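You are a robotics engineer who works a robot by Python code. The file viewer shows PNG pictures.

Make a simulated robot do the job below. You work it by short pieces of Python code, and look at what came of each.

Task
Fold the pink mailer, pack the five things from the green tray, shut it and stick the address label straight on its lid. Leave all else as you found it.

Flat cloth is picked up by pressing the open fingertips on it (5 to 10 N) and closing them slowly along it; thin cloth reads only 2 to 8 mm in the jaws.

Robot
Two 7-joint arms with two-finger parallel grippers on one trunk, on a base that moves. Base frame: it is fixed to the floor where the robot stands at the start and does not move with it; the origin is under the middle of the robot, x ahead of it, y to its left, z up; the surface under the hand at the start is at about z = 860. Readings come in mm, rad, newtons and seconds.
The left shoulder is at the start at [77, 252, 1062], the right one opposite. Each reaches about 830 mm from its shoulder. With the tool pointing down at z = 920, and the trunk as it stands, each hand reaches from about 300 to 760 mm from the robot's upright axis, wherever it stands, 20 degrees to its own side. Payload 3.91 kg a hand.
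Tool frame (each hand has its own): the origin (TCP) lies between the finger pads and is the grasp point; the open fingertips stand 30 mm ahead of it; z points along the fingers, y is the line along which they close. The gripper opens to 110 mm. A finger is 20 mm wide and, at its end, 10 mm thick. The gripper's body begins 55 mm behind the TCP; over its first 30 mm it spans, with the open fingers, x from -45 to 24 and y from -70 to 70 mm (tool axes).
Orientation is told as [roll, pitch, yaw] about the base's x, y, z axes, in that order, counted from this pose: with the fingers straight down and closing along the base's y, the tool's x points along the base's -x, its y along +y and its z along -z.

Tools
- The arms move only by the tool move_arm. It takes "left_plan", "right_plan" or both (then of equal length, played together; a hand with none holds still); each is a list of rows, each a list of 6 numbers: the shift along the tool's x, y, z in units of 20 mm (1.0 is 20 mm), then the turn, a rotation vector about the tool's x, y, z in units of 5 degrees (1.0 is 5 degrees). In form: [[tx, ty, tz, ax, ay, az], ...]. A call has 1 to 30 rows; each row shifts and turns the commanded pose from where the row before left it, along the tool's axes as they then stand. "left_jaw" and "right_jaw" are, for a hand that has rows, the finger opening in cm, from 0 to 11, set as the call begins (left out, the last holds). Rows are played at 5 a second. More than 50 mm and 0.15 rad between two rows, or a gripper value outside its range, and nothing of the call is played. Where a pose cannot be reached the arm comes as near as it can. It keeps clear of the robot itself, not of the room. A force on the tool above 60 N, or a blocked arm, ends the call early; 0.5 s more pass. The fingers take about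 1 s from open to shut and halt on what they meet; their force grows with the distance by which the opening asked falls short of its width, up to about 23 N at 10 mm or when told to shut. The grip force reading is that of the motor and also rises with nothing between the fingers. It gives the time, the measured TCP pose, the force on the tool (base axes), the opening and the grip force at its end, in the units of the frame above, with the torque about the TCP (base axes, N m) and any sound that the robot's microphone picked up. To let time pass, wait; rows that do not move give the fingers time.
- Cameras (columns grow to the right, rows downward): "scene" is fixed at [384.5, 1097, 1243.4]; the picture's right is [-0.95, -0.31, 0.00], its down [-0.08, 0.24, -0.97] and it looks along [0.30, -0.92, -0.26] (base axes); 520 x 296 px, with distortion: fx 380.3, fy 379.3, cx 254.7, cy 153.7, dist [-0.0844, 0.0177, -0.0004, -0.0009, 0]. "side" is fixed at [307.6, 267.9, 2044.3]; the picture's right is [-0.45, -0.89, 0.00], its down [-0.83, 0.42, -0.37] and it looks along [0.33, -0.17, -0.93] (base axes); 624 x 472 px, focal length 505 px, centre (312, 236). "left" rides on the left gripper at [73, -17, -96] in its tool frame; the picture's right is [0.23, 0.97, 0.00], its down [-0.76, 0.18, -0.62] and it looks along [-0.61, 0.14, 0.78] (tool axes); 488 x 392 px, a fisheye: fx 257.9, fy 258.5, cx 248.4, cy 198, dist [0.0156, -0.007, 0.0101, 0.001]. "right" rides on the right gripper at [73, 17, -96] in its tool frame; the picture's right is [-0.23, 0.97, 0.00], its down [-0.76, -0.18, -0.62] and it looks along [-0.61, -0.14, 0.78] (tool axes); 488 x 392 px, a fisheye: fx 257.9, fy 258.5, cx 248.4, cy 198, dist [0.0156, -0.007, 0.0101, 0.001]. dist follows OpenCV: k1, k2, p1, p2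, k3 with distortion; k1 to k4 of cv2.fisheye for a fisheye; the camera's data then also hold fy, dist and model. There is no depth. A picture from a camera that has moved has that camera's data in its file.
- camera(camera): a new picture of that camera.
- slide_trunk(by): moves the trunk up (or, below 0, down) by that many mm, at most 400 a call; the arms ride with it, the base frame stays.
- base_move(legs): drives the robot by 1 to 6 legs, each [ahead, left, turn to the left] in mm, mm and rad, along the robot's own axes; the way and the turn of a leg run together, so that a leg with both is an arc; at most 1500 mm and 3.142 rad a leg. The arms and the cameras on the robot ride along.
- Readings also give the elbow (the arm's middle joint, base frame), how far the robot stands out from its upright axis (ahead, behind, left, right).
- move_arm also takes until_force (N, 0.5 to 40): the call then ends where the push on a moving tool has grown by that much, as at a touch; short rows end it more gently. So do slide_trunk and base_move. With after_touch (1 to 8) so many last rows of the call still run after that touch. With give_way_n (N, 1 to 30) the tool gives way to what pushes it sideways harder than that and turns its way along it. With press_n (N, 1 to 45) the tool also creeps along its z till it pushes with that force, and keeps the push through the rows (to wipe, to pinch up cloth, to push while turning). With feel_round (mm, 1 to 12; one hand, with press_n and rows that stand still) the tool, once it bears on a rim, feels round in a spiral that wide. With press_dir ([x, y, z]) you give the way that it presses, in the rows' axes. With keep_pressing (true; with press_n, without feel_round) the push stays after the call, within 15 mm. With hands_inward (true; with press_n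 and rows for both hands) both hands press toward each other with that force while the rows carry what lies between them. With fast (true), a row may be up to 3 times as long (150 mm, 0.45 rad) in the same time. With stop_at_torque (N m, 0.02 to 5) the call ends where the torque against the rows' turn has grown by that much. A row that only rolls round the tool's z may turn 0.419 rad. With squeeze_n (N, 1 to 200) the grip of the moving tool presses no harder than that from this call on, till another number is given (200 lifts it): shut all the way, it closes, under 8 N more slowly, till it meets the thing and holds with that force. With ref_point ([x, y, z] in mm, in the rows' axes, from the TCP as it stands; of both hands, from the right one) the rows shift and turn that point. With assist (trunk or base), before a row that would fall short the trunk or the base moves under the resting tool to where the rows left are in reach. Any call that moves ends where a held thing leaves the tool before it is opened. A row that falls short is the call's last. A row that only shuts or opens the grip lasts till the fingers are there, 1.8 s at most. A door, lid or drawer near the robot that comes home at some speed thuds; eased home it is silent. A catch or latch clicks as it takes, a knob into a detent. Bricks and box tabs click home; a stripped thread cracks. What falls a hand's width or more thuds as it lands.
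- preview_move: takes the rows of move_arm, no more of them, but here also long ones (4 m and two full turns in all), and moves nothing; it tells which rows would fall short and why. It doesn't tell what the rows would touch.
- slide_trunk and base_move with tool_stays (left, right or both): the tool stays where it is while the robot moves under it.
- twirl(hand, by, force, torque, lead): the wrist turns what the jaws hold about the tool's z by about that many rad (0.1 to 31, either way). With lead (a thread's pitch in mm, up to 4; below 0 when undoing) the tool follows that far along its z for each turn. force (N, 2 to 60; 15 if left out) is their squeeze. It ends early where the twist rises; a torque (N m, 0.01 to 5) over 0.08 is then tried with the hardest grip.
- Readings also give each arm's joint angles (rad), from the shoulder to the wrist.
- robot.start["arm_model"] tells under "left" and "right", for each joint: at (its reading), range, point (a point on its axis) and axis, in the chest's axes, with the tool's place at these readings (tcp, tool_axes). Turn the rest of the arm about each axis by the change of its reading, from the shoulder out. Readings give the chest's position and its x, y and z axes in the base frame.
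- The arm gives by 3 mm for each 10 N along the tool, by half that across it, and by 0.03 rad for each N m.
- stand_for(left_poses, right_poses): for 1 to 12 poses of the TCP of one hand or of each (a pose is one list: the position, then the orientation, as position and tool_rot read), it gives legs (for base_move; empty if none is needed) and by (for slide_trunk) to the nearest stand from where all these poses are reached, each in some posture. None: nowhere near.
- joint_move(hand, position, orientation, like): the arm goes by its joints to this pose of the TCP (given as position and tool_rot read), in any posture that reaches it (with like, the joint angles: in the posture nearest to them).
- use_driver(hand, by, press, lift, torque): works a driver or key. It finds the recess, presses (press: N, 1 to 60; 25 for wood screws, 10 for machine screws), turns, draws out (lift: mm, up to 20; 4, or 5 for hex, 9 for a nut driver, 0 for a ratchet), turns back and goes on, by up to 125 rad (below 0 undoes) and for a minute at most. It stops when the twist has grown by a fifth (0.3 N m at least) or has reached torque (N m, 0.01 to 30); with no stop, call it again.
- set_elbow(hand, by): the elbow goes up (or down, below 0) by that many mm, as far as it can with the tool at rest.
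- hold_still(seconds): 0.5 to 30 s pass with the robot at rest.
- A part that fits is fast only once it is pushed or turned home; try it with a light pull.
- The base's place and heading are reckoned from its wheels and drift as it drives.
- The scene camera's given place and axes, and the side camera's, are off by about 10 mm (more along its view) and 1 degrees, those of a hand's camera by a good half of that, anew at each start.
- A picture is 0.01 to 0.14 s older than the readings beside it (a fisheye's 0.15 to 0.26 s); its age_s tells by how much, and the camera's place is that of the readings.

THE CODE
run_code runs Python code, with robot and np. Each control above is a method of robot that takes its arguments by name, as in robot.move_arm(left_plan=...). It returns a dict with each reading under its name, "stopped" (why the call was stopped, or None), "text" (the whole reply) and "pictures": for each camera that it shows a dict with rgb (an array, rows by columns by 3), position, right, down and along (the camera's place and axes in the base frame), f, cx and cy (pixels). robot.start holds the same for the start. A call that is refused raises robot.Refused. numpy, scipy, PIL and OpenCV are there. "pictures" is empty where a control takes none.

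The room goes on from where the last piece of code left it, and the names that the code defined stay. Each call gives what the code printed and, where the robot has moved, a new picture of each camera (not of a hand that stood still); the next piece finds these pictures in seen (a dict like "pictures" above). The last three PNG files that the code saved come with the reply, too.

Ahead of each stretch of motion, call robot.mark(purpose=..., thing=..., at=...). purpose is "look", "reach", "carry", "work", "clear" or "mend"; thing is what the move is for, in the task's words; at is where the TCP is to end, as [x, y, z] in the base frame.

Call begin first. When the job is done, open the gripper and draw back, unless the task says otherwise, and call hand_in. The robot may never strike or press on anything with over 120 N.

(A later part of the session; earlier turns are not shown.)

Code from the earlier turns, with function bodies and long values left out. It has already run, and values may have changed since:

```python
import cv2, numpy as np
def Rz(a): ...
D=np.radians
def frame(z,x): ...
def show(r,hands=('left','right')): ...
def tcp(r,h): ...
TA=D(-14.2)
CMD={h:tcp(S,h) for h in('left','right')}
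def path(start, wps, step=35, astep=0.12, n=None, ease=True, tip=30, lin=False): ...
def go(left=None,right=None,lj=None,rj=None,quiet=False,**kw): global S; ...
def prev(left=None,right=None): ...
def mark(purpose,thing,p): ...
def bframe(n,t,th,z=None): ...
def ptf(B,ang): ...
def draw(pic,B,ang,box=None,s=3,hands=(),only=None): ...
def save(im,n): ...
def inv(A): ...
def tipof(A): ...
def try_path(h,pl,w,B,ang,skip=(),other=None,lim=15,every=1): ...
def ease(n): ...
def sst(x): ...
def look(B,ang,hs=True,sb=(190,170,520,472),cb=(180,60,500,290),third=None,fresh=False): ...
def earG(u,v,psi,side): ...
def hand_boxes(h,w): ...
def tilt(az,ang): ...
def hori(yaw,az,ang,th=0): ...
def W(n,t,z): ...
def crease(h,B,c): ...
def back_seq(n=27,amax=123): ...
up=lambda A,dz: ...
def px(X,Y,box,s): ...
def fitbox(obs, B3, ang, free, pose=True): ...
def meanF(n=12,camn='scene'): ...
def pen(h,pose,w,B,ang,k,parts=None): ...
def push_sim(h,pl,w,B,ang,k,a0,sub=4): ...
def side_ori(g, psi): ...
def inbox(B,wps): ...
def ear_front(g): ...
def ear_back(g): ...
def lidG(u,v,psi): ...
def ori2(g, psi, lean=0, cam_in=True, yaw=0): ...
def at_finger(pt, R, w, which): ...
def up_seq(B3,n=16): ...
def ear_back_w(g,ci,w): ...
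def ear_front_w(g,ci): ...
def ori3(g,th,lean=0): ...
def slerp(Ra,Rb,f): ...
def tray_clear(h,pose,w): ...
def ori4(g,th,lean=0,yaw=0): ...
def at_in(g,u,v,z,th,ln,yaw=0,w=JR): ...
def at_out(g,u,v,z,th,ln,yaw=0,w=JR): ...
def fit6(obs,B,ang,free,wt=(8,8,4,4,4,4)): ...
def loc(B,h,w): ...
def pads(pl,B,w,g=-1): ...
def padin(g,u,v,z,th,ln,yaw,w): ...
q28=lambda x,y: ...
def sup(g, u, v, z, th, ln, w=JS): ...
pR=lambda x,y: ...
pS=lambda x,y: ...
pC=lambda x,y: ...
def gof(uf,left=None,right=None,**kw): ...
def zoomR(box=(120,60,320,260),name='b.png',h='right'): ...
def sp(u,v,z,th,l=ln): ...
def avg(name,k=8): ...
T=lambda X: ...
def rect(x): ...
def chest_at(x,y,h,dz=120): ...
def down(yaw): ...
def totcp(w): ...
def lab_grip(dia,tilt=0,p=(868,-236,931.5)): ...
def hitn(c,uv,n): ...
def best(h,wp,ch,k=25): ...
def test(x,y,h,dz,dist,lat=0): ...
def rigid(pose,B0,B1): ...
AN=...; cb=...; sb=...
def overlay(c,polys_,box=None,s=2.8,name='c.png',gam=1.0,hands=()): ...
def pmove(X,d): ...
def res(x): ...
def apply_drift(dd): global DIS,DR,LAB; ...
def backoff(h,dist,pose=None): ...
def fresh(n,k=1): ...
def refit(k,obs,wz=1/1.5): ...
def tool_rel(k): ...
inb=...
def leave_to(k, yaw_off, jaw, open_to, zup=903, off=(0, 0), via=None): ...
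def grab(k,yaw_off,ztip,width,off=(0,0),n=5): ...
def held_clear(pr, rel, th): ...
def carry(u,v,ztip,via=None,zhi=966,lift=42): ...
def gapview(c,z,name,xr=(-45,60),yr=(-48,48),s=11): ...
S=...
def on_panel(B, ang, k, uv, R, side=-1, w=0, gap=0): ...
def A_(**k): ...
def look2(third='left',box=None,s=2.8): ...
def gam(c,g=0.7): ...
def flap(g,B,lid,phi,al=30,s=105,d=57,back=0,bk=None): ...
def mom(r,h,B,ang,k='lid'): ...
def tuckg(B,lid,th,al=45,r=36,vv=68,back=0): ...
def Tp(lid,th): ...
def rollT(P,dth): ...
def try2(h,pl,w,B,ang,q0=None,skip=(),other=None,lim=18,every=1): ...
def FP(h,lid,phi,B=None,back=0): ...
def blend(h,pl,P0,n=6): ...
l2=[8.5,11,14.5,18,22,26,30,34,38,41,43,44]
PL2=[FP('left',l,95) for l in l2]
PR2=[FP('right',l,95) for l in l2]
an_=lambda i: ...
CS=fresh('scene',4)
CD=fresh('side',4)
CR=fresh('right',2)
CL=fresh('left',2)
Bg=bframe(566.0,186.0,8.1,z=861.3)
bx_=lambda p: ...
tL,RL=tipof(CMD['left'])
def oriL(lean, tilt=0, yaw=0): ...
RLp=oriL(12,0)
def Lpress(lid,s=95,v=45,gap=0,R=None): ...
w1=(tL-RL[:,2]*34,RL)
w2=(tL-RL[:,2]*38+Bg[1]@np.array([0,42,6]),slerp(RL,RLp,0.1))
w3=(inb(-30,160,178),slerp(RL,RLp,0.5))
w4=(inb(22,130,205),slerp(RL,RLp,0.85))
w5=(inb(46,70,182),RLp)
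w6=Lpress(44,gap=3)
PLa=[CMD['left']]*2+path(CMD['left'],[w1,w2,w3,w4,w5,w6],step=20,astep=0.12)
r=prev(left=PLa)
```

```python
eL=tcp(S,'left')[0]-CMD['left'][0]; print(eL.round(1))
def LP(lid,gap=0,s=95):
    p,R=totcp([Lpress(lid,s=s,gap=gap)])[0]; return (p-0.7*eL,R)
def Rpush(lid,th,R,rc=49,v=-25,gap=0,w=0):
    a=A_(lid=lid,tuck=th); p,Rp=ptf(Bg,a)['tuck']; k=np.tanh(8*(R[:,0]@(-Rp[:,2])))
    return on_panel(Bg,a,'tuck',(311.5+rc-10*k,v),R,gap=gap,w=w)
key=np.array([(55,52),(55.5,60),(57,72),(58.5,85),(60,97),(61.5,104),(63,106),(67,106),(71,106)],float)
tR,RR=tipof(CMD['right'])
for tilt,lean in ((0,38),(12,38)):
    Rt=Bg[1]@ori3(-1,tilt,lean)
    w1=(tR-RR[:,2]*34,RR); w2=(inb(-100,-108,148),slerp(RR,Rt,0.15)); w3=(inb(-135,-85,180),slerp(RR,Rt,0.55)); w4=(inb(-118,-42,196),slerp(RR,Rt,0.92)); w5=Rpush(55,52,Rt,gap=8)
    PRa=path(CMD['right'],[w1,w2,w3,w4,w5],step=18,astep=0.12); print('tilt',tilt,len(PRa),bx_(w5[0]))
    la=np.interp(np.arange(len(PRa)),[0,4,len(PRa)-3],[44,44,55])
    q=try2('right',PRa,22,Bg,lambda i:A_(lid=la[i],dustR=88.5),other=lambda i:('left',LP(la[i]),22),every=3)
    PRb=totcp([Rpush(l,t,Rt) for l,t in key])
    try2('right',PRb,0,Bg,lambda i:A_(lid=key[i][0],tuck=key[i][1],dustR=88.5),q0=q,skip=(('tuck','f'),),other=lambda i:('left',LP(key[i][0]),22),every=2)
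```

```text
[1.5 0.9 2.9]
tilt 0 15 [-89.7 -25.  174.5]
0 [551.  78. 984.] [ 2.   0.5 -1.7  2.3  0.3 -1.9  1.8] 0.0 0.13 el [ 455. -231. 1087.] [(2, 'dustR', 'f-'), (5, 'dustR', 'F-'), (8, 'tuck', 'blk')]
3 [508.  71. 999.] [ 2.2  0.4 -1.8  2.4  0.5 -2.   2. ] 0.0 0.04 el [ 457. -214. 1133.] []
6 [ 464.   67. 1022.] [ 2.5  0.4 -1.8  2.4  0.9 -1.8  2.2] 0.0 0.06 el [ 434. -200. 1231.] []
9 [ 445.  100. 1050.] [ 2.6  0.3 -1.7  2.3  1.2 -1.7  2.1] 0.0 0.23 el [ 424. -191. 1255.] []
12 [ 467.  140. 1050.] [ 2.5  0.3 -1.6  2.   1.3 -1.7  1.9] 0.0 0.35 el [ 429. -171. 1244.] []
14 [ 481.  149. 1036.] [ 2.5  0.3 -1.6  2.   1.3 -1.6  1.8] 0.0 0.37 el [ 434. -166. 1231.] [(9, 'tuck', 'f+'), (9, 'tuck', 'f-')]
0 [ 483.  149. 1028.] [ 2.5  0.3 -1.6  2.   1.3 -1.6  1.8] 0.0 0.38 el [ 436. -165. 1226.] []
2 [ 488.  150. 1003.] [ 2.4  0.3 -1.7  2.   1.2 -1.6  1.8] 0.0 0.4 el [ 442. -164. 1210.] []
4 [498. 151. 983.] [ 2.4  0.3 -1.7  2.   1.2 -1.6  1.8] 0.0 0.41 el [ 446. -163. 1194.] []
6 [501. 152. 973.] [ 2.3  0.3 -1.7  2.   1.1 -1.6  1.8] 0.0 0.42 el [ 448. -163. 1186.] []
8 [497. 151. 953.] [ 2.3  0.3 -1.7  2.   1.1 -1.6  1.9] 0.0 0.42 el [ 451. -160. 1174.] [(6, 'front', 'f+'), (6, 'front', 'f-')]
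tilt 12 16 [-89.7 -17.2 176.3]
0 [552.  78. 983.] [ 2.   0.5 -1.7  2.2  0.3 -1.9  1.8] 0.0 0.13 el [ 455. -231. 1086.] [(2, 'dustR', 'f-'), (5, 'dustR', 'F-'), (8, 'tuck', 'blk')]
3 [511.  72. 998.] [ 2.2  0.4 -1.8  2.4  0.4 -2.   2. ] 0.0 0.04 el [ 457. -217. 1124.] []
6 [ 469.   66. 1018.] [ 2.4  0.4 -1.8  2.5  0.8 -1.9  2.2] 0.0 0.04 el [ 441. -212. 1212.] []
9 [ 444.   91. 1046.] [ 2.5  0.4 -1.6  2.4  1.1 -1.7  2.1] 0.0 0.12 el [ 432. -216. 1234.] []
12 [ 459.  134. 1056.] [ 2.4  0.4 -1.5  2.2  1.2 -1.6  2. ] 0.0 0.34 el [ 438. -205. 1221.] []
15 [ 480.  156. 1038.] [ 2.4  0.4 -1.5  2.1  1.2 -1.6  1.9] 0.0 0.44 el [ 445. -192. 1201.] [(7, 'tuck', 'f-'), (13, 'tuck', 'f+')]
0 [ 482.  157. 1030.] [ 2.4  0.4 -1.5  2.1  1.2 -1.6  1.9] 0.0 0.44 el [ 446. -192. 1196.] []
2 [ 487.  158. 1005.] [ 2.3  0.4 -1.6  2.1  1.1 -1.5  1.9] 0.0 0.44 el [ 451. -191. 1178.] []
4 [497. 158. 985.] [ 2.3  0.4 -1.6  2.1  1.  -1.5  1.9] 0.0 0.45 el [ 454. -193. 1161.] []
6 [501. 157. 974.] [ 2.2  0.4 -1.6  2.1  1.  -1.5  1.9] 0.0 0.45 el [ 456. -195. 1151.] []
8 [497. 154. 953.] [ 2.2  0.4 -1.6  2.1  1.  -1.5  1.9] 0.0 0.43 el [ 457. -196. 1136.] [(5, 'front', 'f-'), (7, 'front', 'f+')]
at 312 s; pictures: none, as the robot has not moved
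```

```python
Rt=Bg[1]@ori3(-1,0,36)
def Rpush(lid,th,R=None,rc=49,v=-25,gap=0,w=22):
    R=Rt if R is None else R
    a=A_(lid=lid,tuck=th); p,Rp=ptf(Bg,a)['tuck']; k=np.tanh(8*(R[:,0]@(-Rp[:,2])))
    return on_panel(Bg,a,'tuck',(311.5+rc-10*k,v),R,gap=gap,w=w)
w1=(tR-RR[:,2]*34,RR); w2=(tR-RR[:,2]*38+Bg[1]@np.array([0,-42,8]),slerp(RR,Rt,0.15)); w3=(inb(-72,-158,180),slerp(RR,Rt,0.6)); w4=(inb(-82,-112,204),slerp(RR,Rt,0.9)); w5=(inb(-92,-48,194),Rt); w6=Rpush(55,52,gap=8)
PRa=[CMD['right']]*2+path(CMD['right'],[w1,w2,w3,w4,w5,w6],step=20,astep=0.12); n=len(PRa); print(n)
la=np.interp(np.arange(n),[0,6,7,n-7,n-5],[44,44,44.7,54.3,55])
PLa=[LP(l) for l in la]
q=try2('right',PRa,22,Bg,lambda i:A_(lid=la[i],dustR=88.5),other=lambda i:('left',PLa[i],22),every=2)
r=prev(left=PLa,right=PRa)
if 'every row' in r['text']:
    mark('work','lid of the pink mailer',LP(44)[0])
    go(left=[( (CMD['left'][0]+LP(44)[0])/2,RLp),LP(44)],quiet=True)
    mark('reach','tuck flap of the pink mailer',PRa[-1][0])
    go(left=PLa,right=PRa,rj=22); AN.update(dustR=88.5,lid=55)
    print(S['right_elbow'],mom(S,'left',Bg,AN))
    look2('right')
```

```text
19
0 [557.  79. 982.] [ 2.   0.5 -1.7  2.2  0.3 -1.9  1.8] 0.0 0.15 el [ 455. -232. 1085.] [(2, 'dustR', 'f-'), (2, 'tuck', 'blk'), (3, 'dustR', 'F-')]
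2 [549.  79. 984.] [ 2.   0.5 -1.7  2.3  0.2 -1.9  1.8] 0.0 0.11 el [ 454. -231. 1075.] [(2, 'dustR', 'f-'), (7, 'dustR', 'F-'), (11, 'tuck', 'blk')]
4 [524.  74. 994.] [ 2.1  0.5 -1.7  2.3  0.3 -2.   1.9] 0.0 0.04 el [ 457. -222. 1096.] [(9, 'dustR', 'f-')]
6 [ 528.   36. 1001.] [ 2.2  0.6 -1.7  2.4  0.5 -1.9  1.9] 0.0 0.1 el [ 447. -269. 1130.] [(16, 'dustR', 'f+')]
8 [ 520.   22. 1030.] [ 2.4  0.7 -1.6  2.4  0.9 -1.7  1.8] 0.0 0.12 el [ 432. -296. 1178.] []
10 [ 511.   31. 1055.] [ 2.4  0.7 -1.6  2.3  1.1 -1.7  1.7] 0.0 0.22 el [ 426. -291. 1206.] []
12 [ 499.   68. 1065.] [ 2.5  0.5 -1.6  2.2  1.3 -1.7  1.7] 0.0 0.34 el [ 429. -253. 1227.] []
14 [ 488.  103. 1061.] [ 2.5  0.4 -1.6  2.1  1.4 -1.7  1.8] 0.0 0.35 el [ 431. -215. 1236.] []
16 [ 480.  134. 1050.] [ 2.5  0.3 -1.6  2.   1.4 -1.6  1.8] 0.0 0.37 el [ 432. -182. 1236.] []
18 [ 481.  149. 1036.] [ 2.5  0.3 -1.6  2.   1.3 -1.6  1.8] 0.0 0.38 el [ 434. -167. 1230.] [(9, 'tuck', 'f+'), (9, 'tuck', 'f-')]
every row is in reach
left off plan [ 0.2 -1.   1.1] 0.24
right off plan [ 0.3 -1.4 -2.9] 0.7
t 317.2 stopped None
  left [ 611.    83.2 1029.5] [ -0.1  12.2 173.8] F [2.1, -0.3, 1.6] T [-0.03, -0.05, 0.04] w 22.0 g 0.0 q [ 2.37  0.2  -1.71  1.26 -1.44  1.46  0.92]
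  right [ 485.1   26.6 1056.9] [ -0.3 -36.4  -6.4] F [-1.1, -0.8, -0.3] T [0.0, 0.03, 0.0] w 22.1 g 0.1 q [ 2.38  0.27 -1.55  1.98  1.26 -1.71  1.79]
  > left joints allow a turn about the tool's z of: [3.84, -2.094]
  > right joints allow a turn about the tool's z of: [1.222, -4.887]
  > stops so far: 1
[387.3, -270.0, 1209.7] (0.253, [2.1, -0.3, 1.6], [-0.03, -0.05, 0.04])
at 317 s; pictures: scene, right, left, side, a.png, b.png, c.png
```

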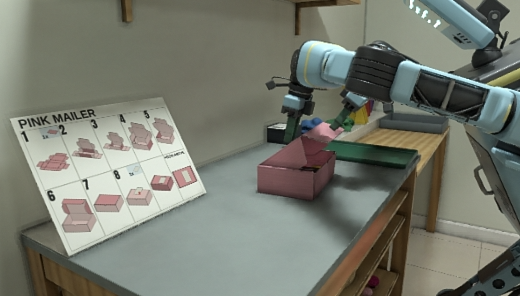

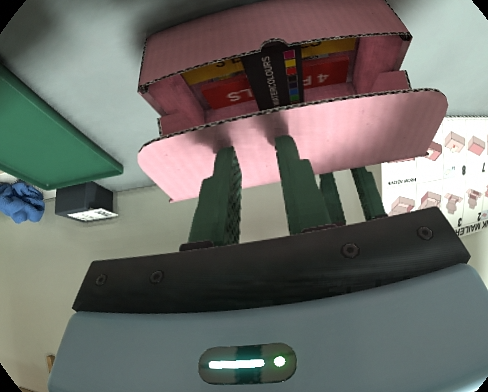

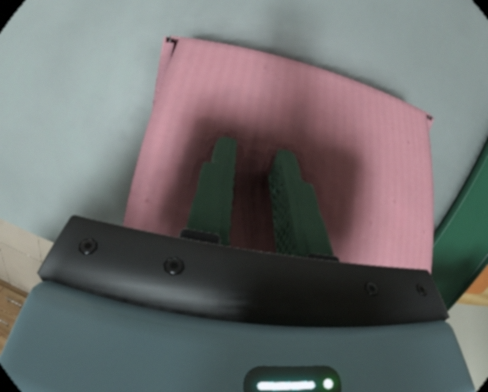

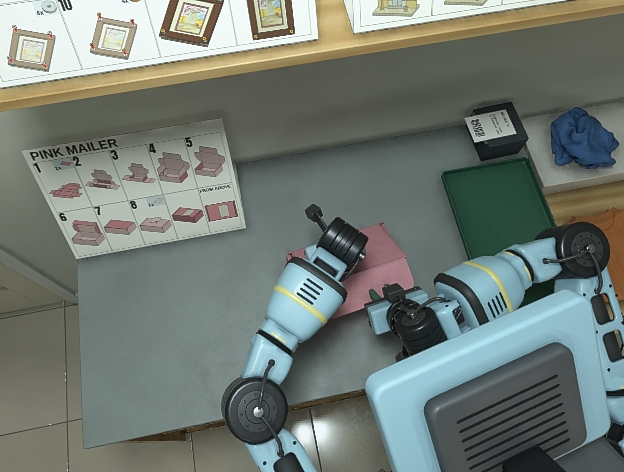

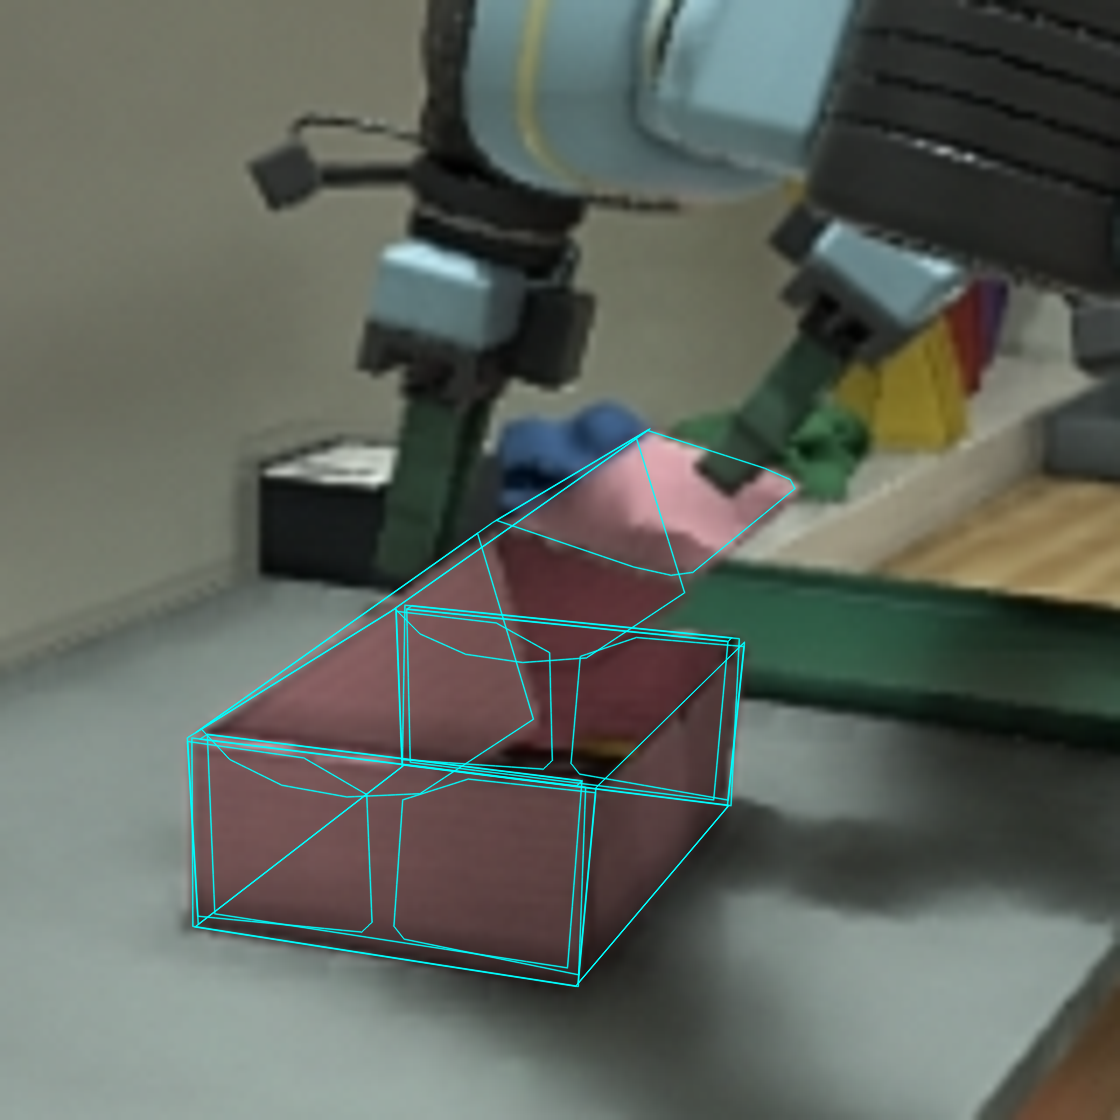

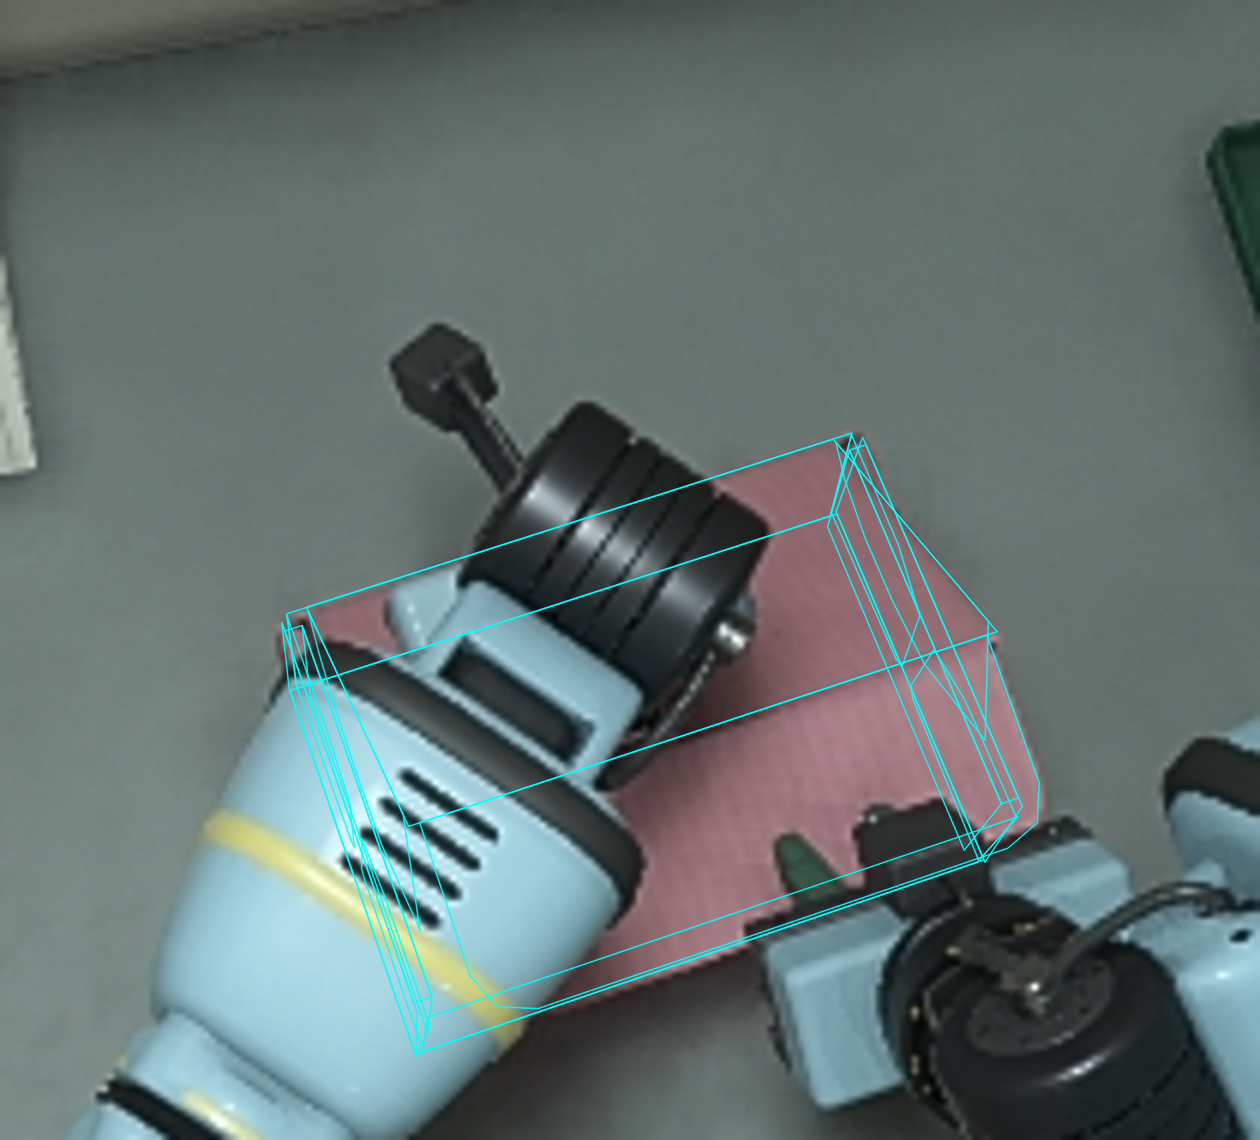

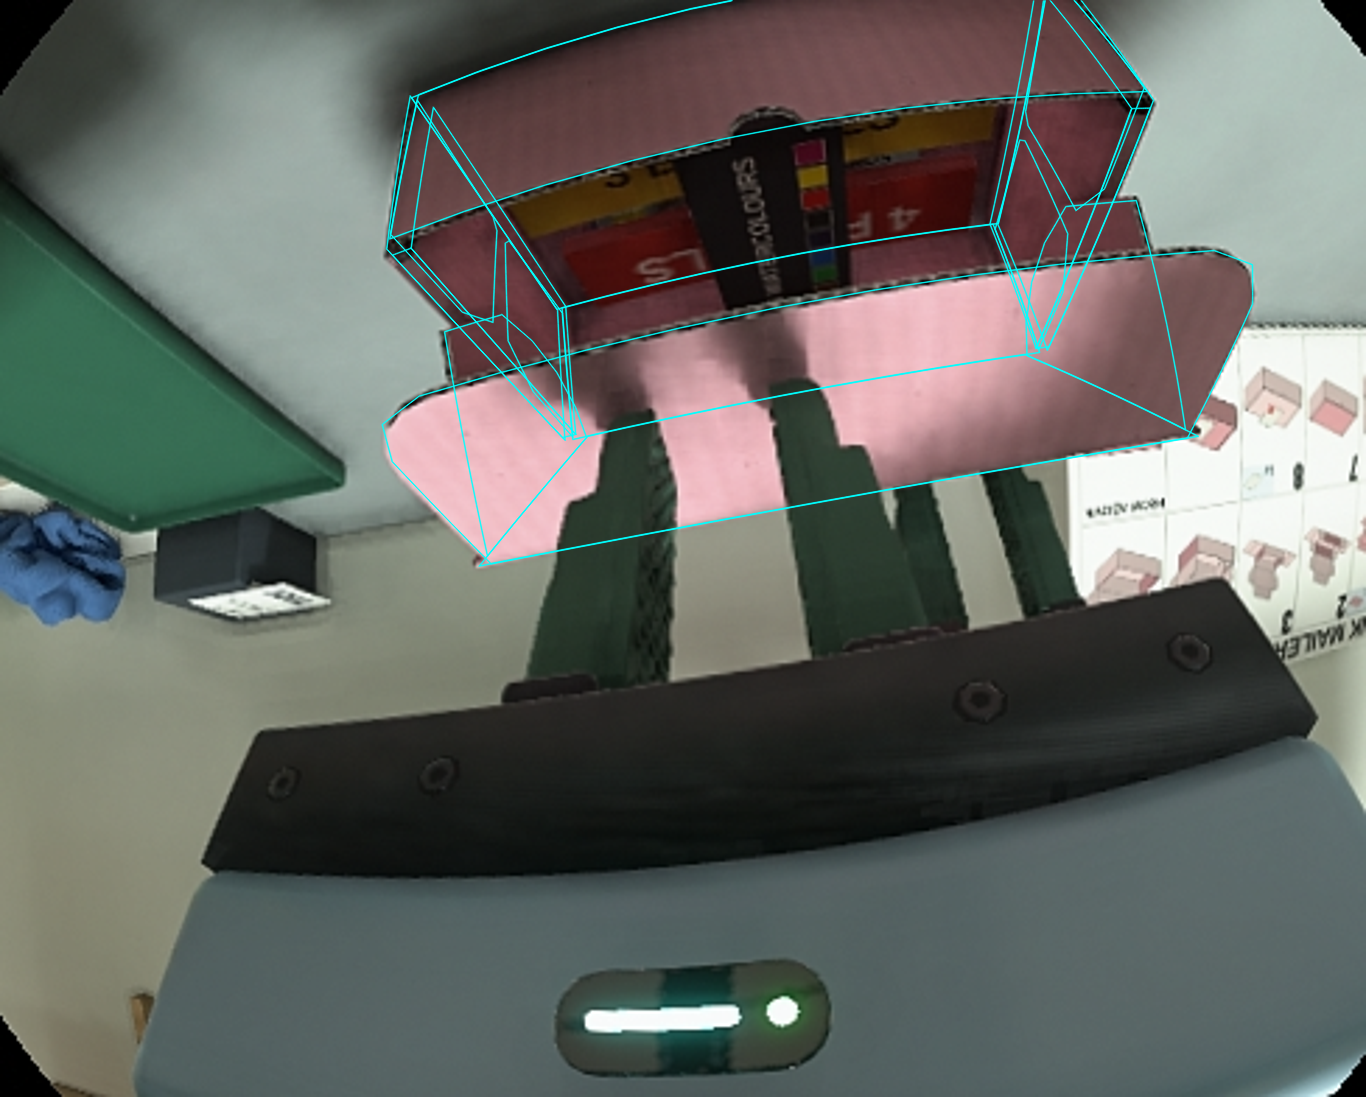

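```python
eR=tcp(S,'right')[0]-CMD['right'][0]
def RP(lid,th,gap=0,rc=49):
    p,R=totcp([Rpush(lid,th,gap=gap,rc=rc)])[0]; return (p-0.7*eR,R)
seq=[(55,52),(55.2,56),(55.5,62),(56,69),(56.7,76),(57.4,83),(58.1,89),(58.8,94),(59.5,99),(60.2,103),(61,105.5),(61.5,107),(61.5,107),(61.5,107)]
PRb=[RP(55,52,gap=4)]+[RP(l,t) for l,t in seq]; PLb=[LP(55)]+[LP(l+min(1,(t-52)/40)) for l,t in seq]
print([bx_(tipof(p)[0]).tolist() for p in PRb[::2]])
r=prev(left=PLb,right=PRb)
if 'every row' in r['text']:
    mark('work','tuck flap of the pink mailer',RP(71,106)[0])
    go(left=PLb,right=PRb); AN.update(lid=62,tuck=106)
    print(S['left_mean force'],S['right_mean force'])
    look2('right')
```

```text
[[-88.6, -24.0, 172.4], [-86.9, -24.0, 163.9], [-82.3, -24.0, 148.9], [-77.4, -24.0, 136.6], [-73.1, -24.0, 128.3], [-68.9, -24.0, 122.0], [-67.4, -24.0, 117.8], [-67.4, -24.0, 117.8]]
every row is in reach
left off plan [1.  0.3 2.4] 0.21
right off plan [-2.6 -0.2 -2.4] 0.68
t 320.2 stopped None
  left [ 605.    85.  1020.6] [  0.1  12.2 173.9] F [2.1, 0.7, 4.3] T [-0.02, -0.05, 0.03] w 21.6 g 0.1 q [ 2.36  0.22 -1.72  1.3  -1.46  1.44  0.95]
  right [ 504.7   27.1 1001. ] [ -0.5 -36.3  -6.3] F [-5.5, -1.2, 0.3] T [-0.01, 0.09, 0.03] w 21.6 g 0.1 q [ 2.28  0.27 -1.63  1.95  1.13 -1.64  1.8 ]
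  > left joints allow a turn about the tool's z of: [3.84, -2.094]
  > right joints allow a turn about the tool's z of: [1.396, -4.887]
  > stops so far: 1
[2.48, 1.69, 4.21] [-4.89, -1.31, 0.32]
at 320 s; pictures: scene, right, left, side, a.png, b.png, c.png
```

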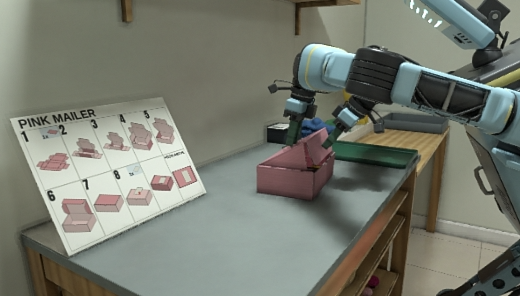

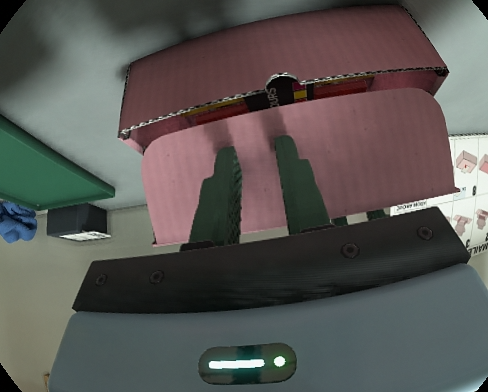

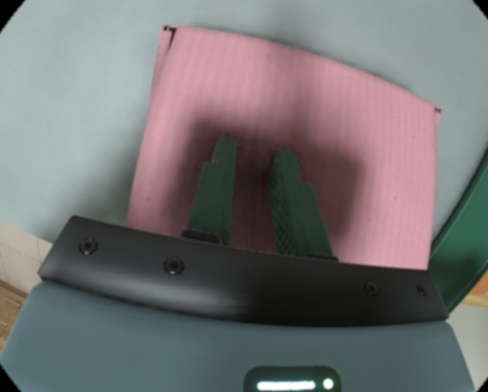

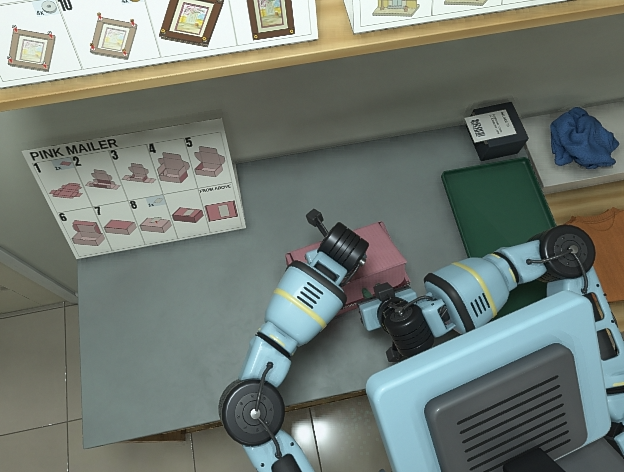

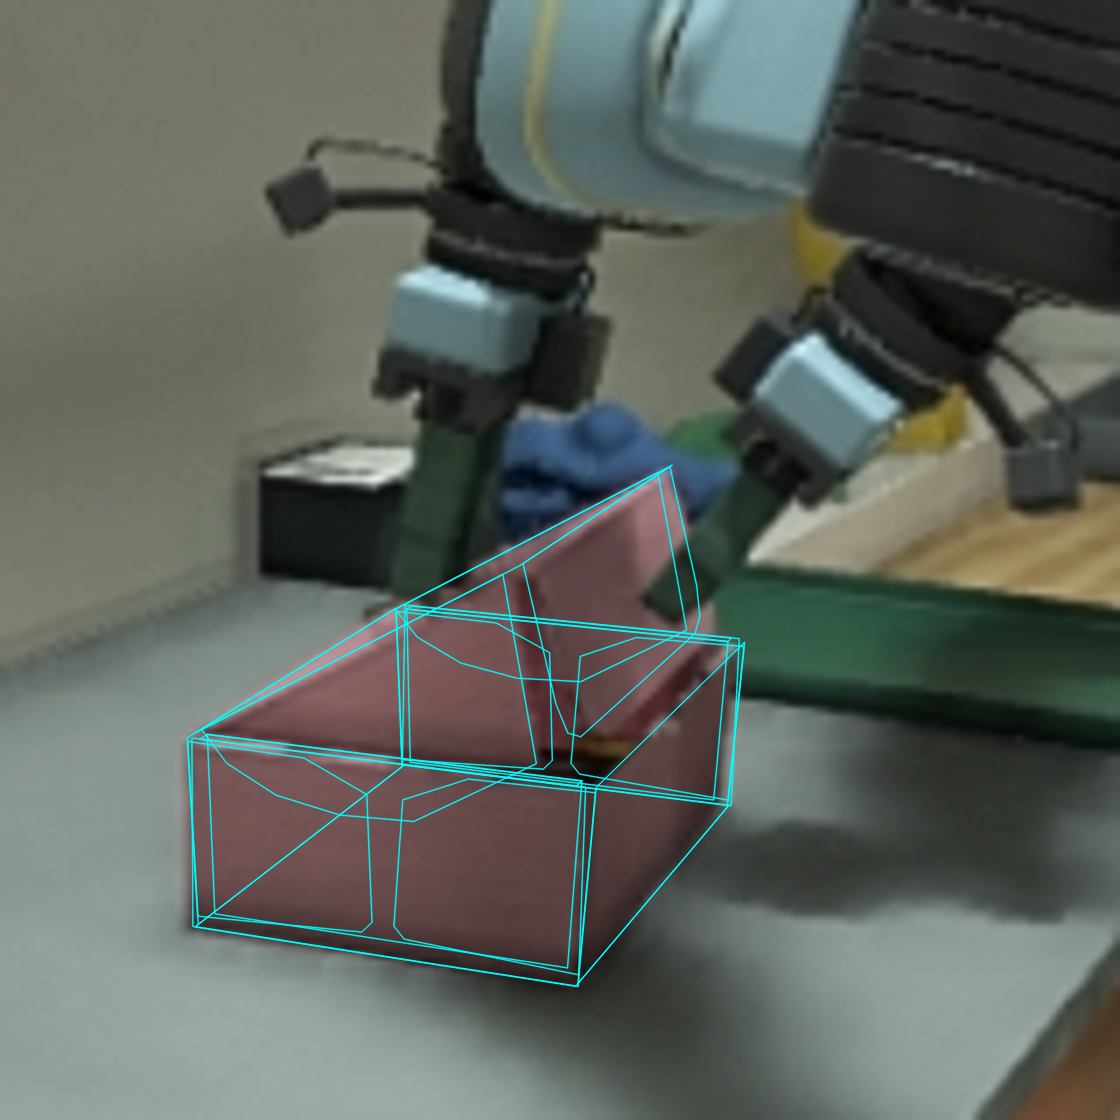

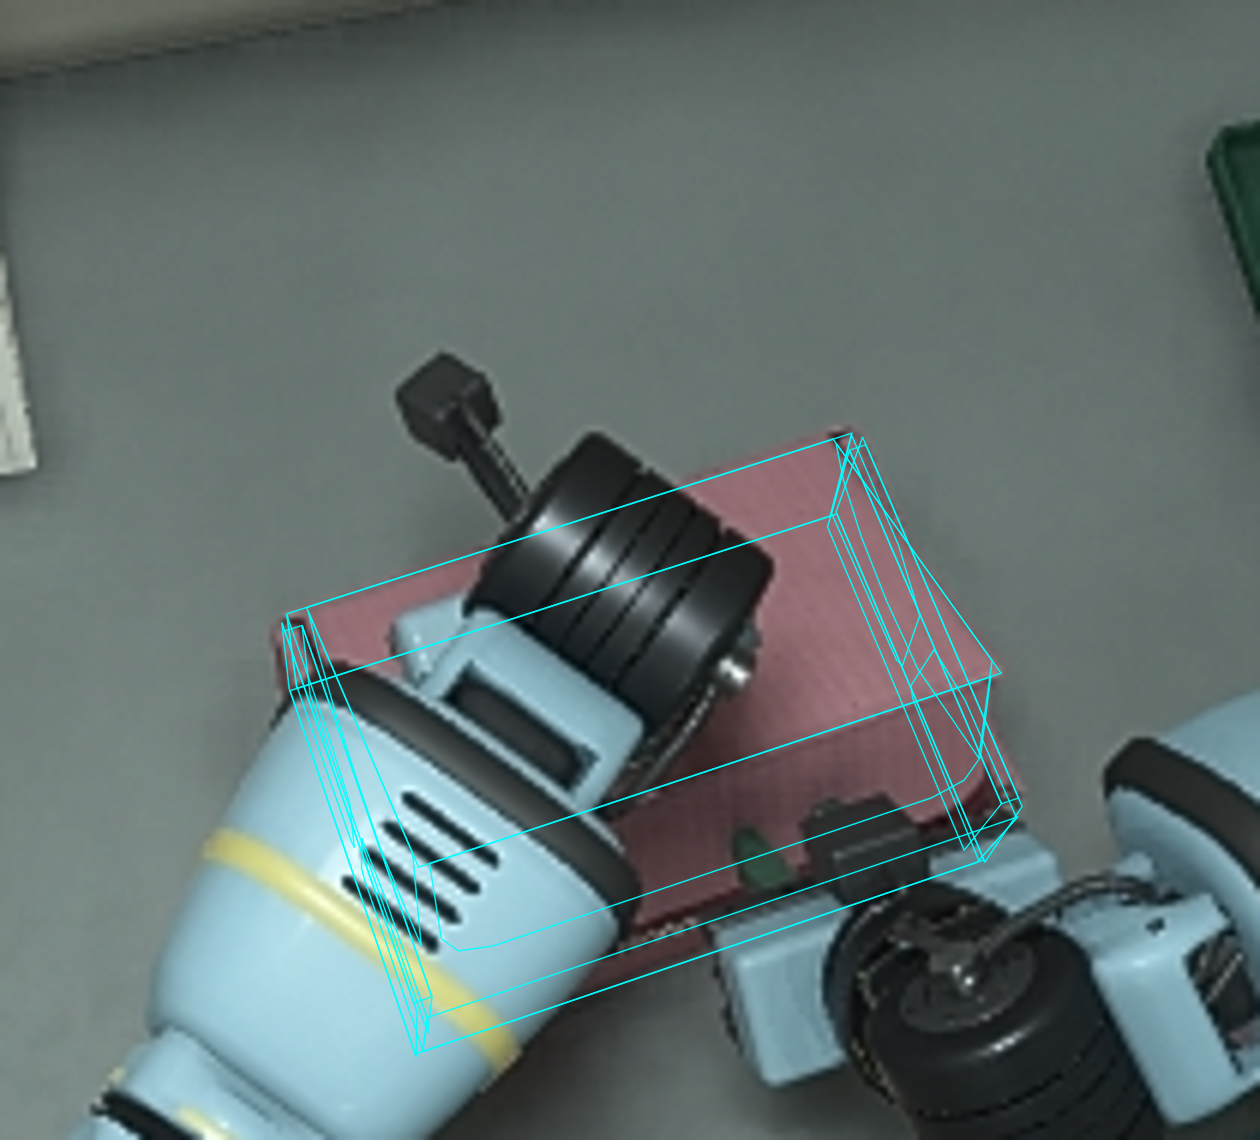

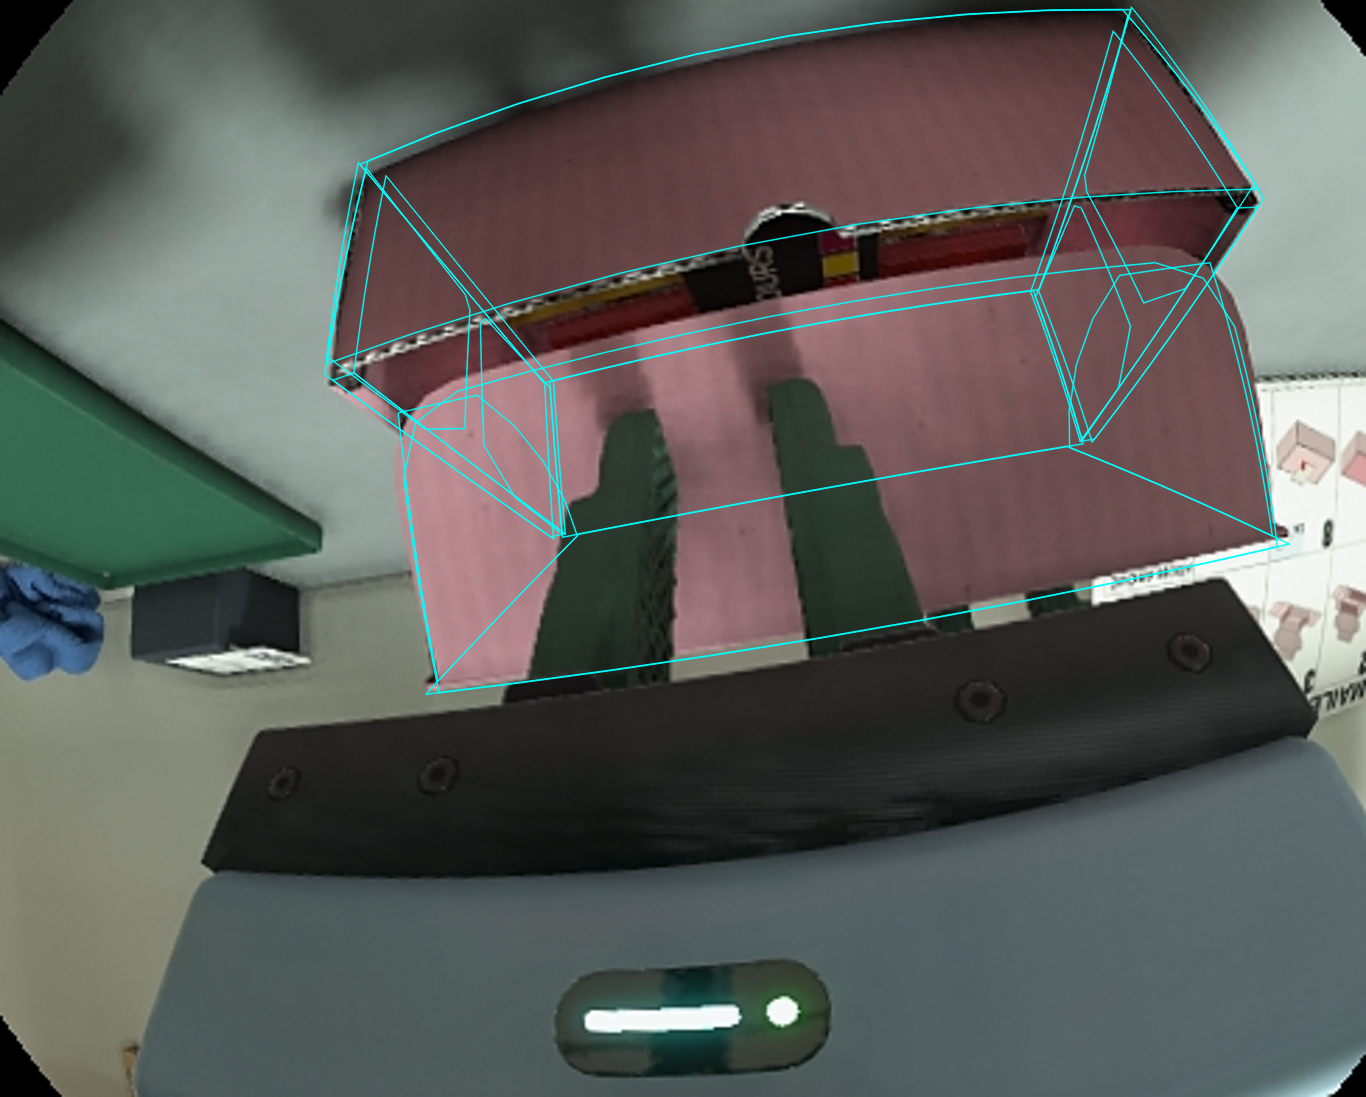

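```python
CS=fresh('scene',6); CD=fresh('side',4); CR=fresh('right',3); CL=fresh('left',3)
save(draw(gam(CS),None,None,(245,115,350,210),12),'a.png'); save(draw(gam(CL,0.9),Bg,AN,None,2.8),'b.png')
obs=[(CR,'front',(-157.5,-117.5),q28(333,374)),(CR,'front',(-157.5,117.5),q28(1254,196)),(CR,'bot',(-80,-122),q28(364,178)),(CR,'bot',(-80,122),q28(1130,14)),
 (CR,'lid',(311.5,-109.5),q28(428,682)),(CR,'lid',(311.5,109.5),q28(1288,534)),(CR,'tuck',(384,-87),q28(456,378)),(CR,'tuck',(384,87),q28(1150,246)),
 (CL,'back',(157,117.5),np.array([166.5,26.5])),(CL,'back',(157,-117.5),np.array([440.5,109.5]))]
B3=np.r_[T(Bg[0])[:2],np.degrees(np.arctan2(Bg[1][1,0],Bg[1][0,0])-TA)]; print(B3)
b3,an=fitbox(obs,B3,A_(tuck=101),['front','back','lid','tuck'])
Bn=bframe(*b3,z=861.3)
Tt=ptf(Bn,an); P=lambda k,uv:Bn[1].T@(Tt[k][0]+Tt[k][1]@np.r_[uv,0.]-Bn[0])
print('tip',P('tuck',(384,0)).round(1),'wall',P('front',(-157.5,0)).round(1),'hinge',P('lid',(157,0)).round(1),np.linalg.norm(P('tuck',(384,0))-P('lid',(157,0))),np.linalg.norm(P('front',(-157.5,0))-P('lid',(157,0))))
tp=tipof(tcp(S,'right')); print('R corner on tuck',(Tt['tuck'][1].T@(tp[0]-10*tp[1][:,0]-Tt['tuck'][0])).round(1))
tp=tipof(tcp(S,'left')); print('L corner on lid',(Tt['lid'][1].T@(tp[0]-10*tp[1][:,0]-Tt['lid'][0])).round(1))
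save(draw(CR,Bn,an,None,2.8),'c.png')
```

```text
[566.  186.    8.1]
box [570.5 186.9   8.9] {'front': 86.2, 'back': 89.2, 'lid': 61.0, 'tuck': 104.1} res [1.1, -0.2, -0.4, -0.8, -0.5, -0.3, 0.4, 0.2, -1.0, 0.0, 0.4, -1.7, -0.2, 1.1, 0.4, 0.3, 1.5, -0.2, -2.0, -0.6]
tip [-73.6   0.   84.9] wall [-84.2  -0.   78.3] hinge [80.  0. 78.] 153.82268927234426 164.22192873998299
R corner on tuck [346.9 -23.5  -3.1]
L corner on lid [252.4  44.1  -2.9]
at 320 s; pictures: a.png, b.png, c.png
```

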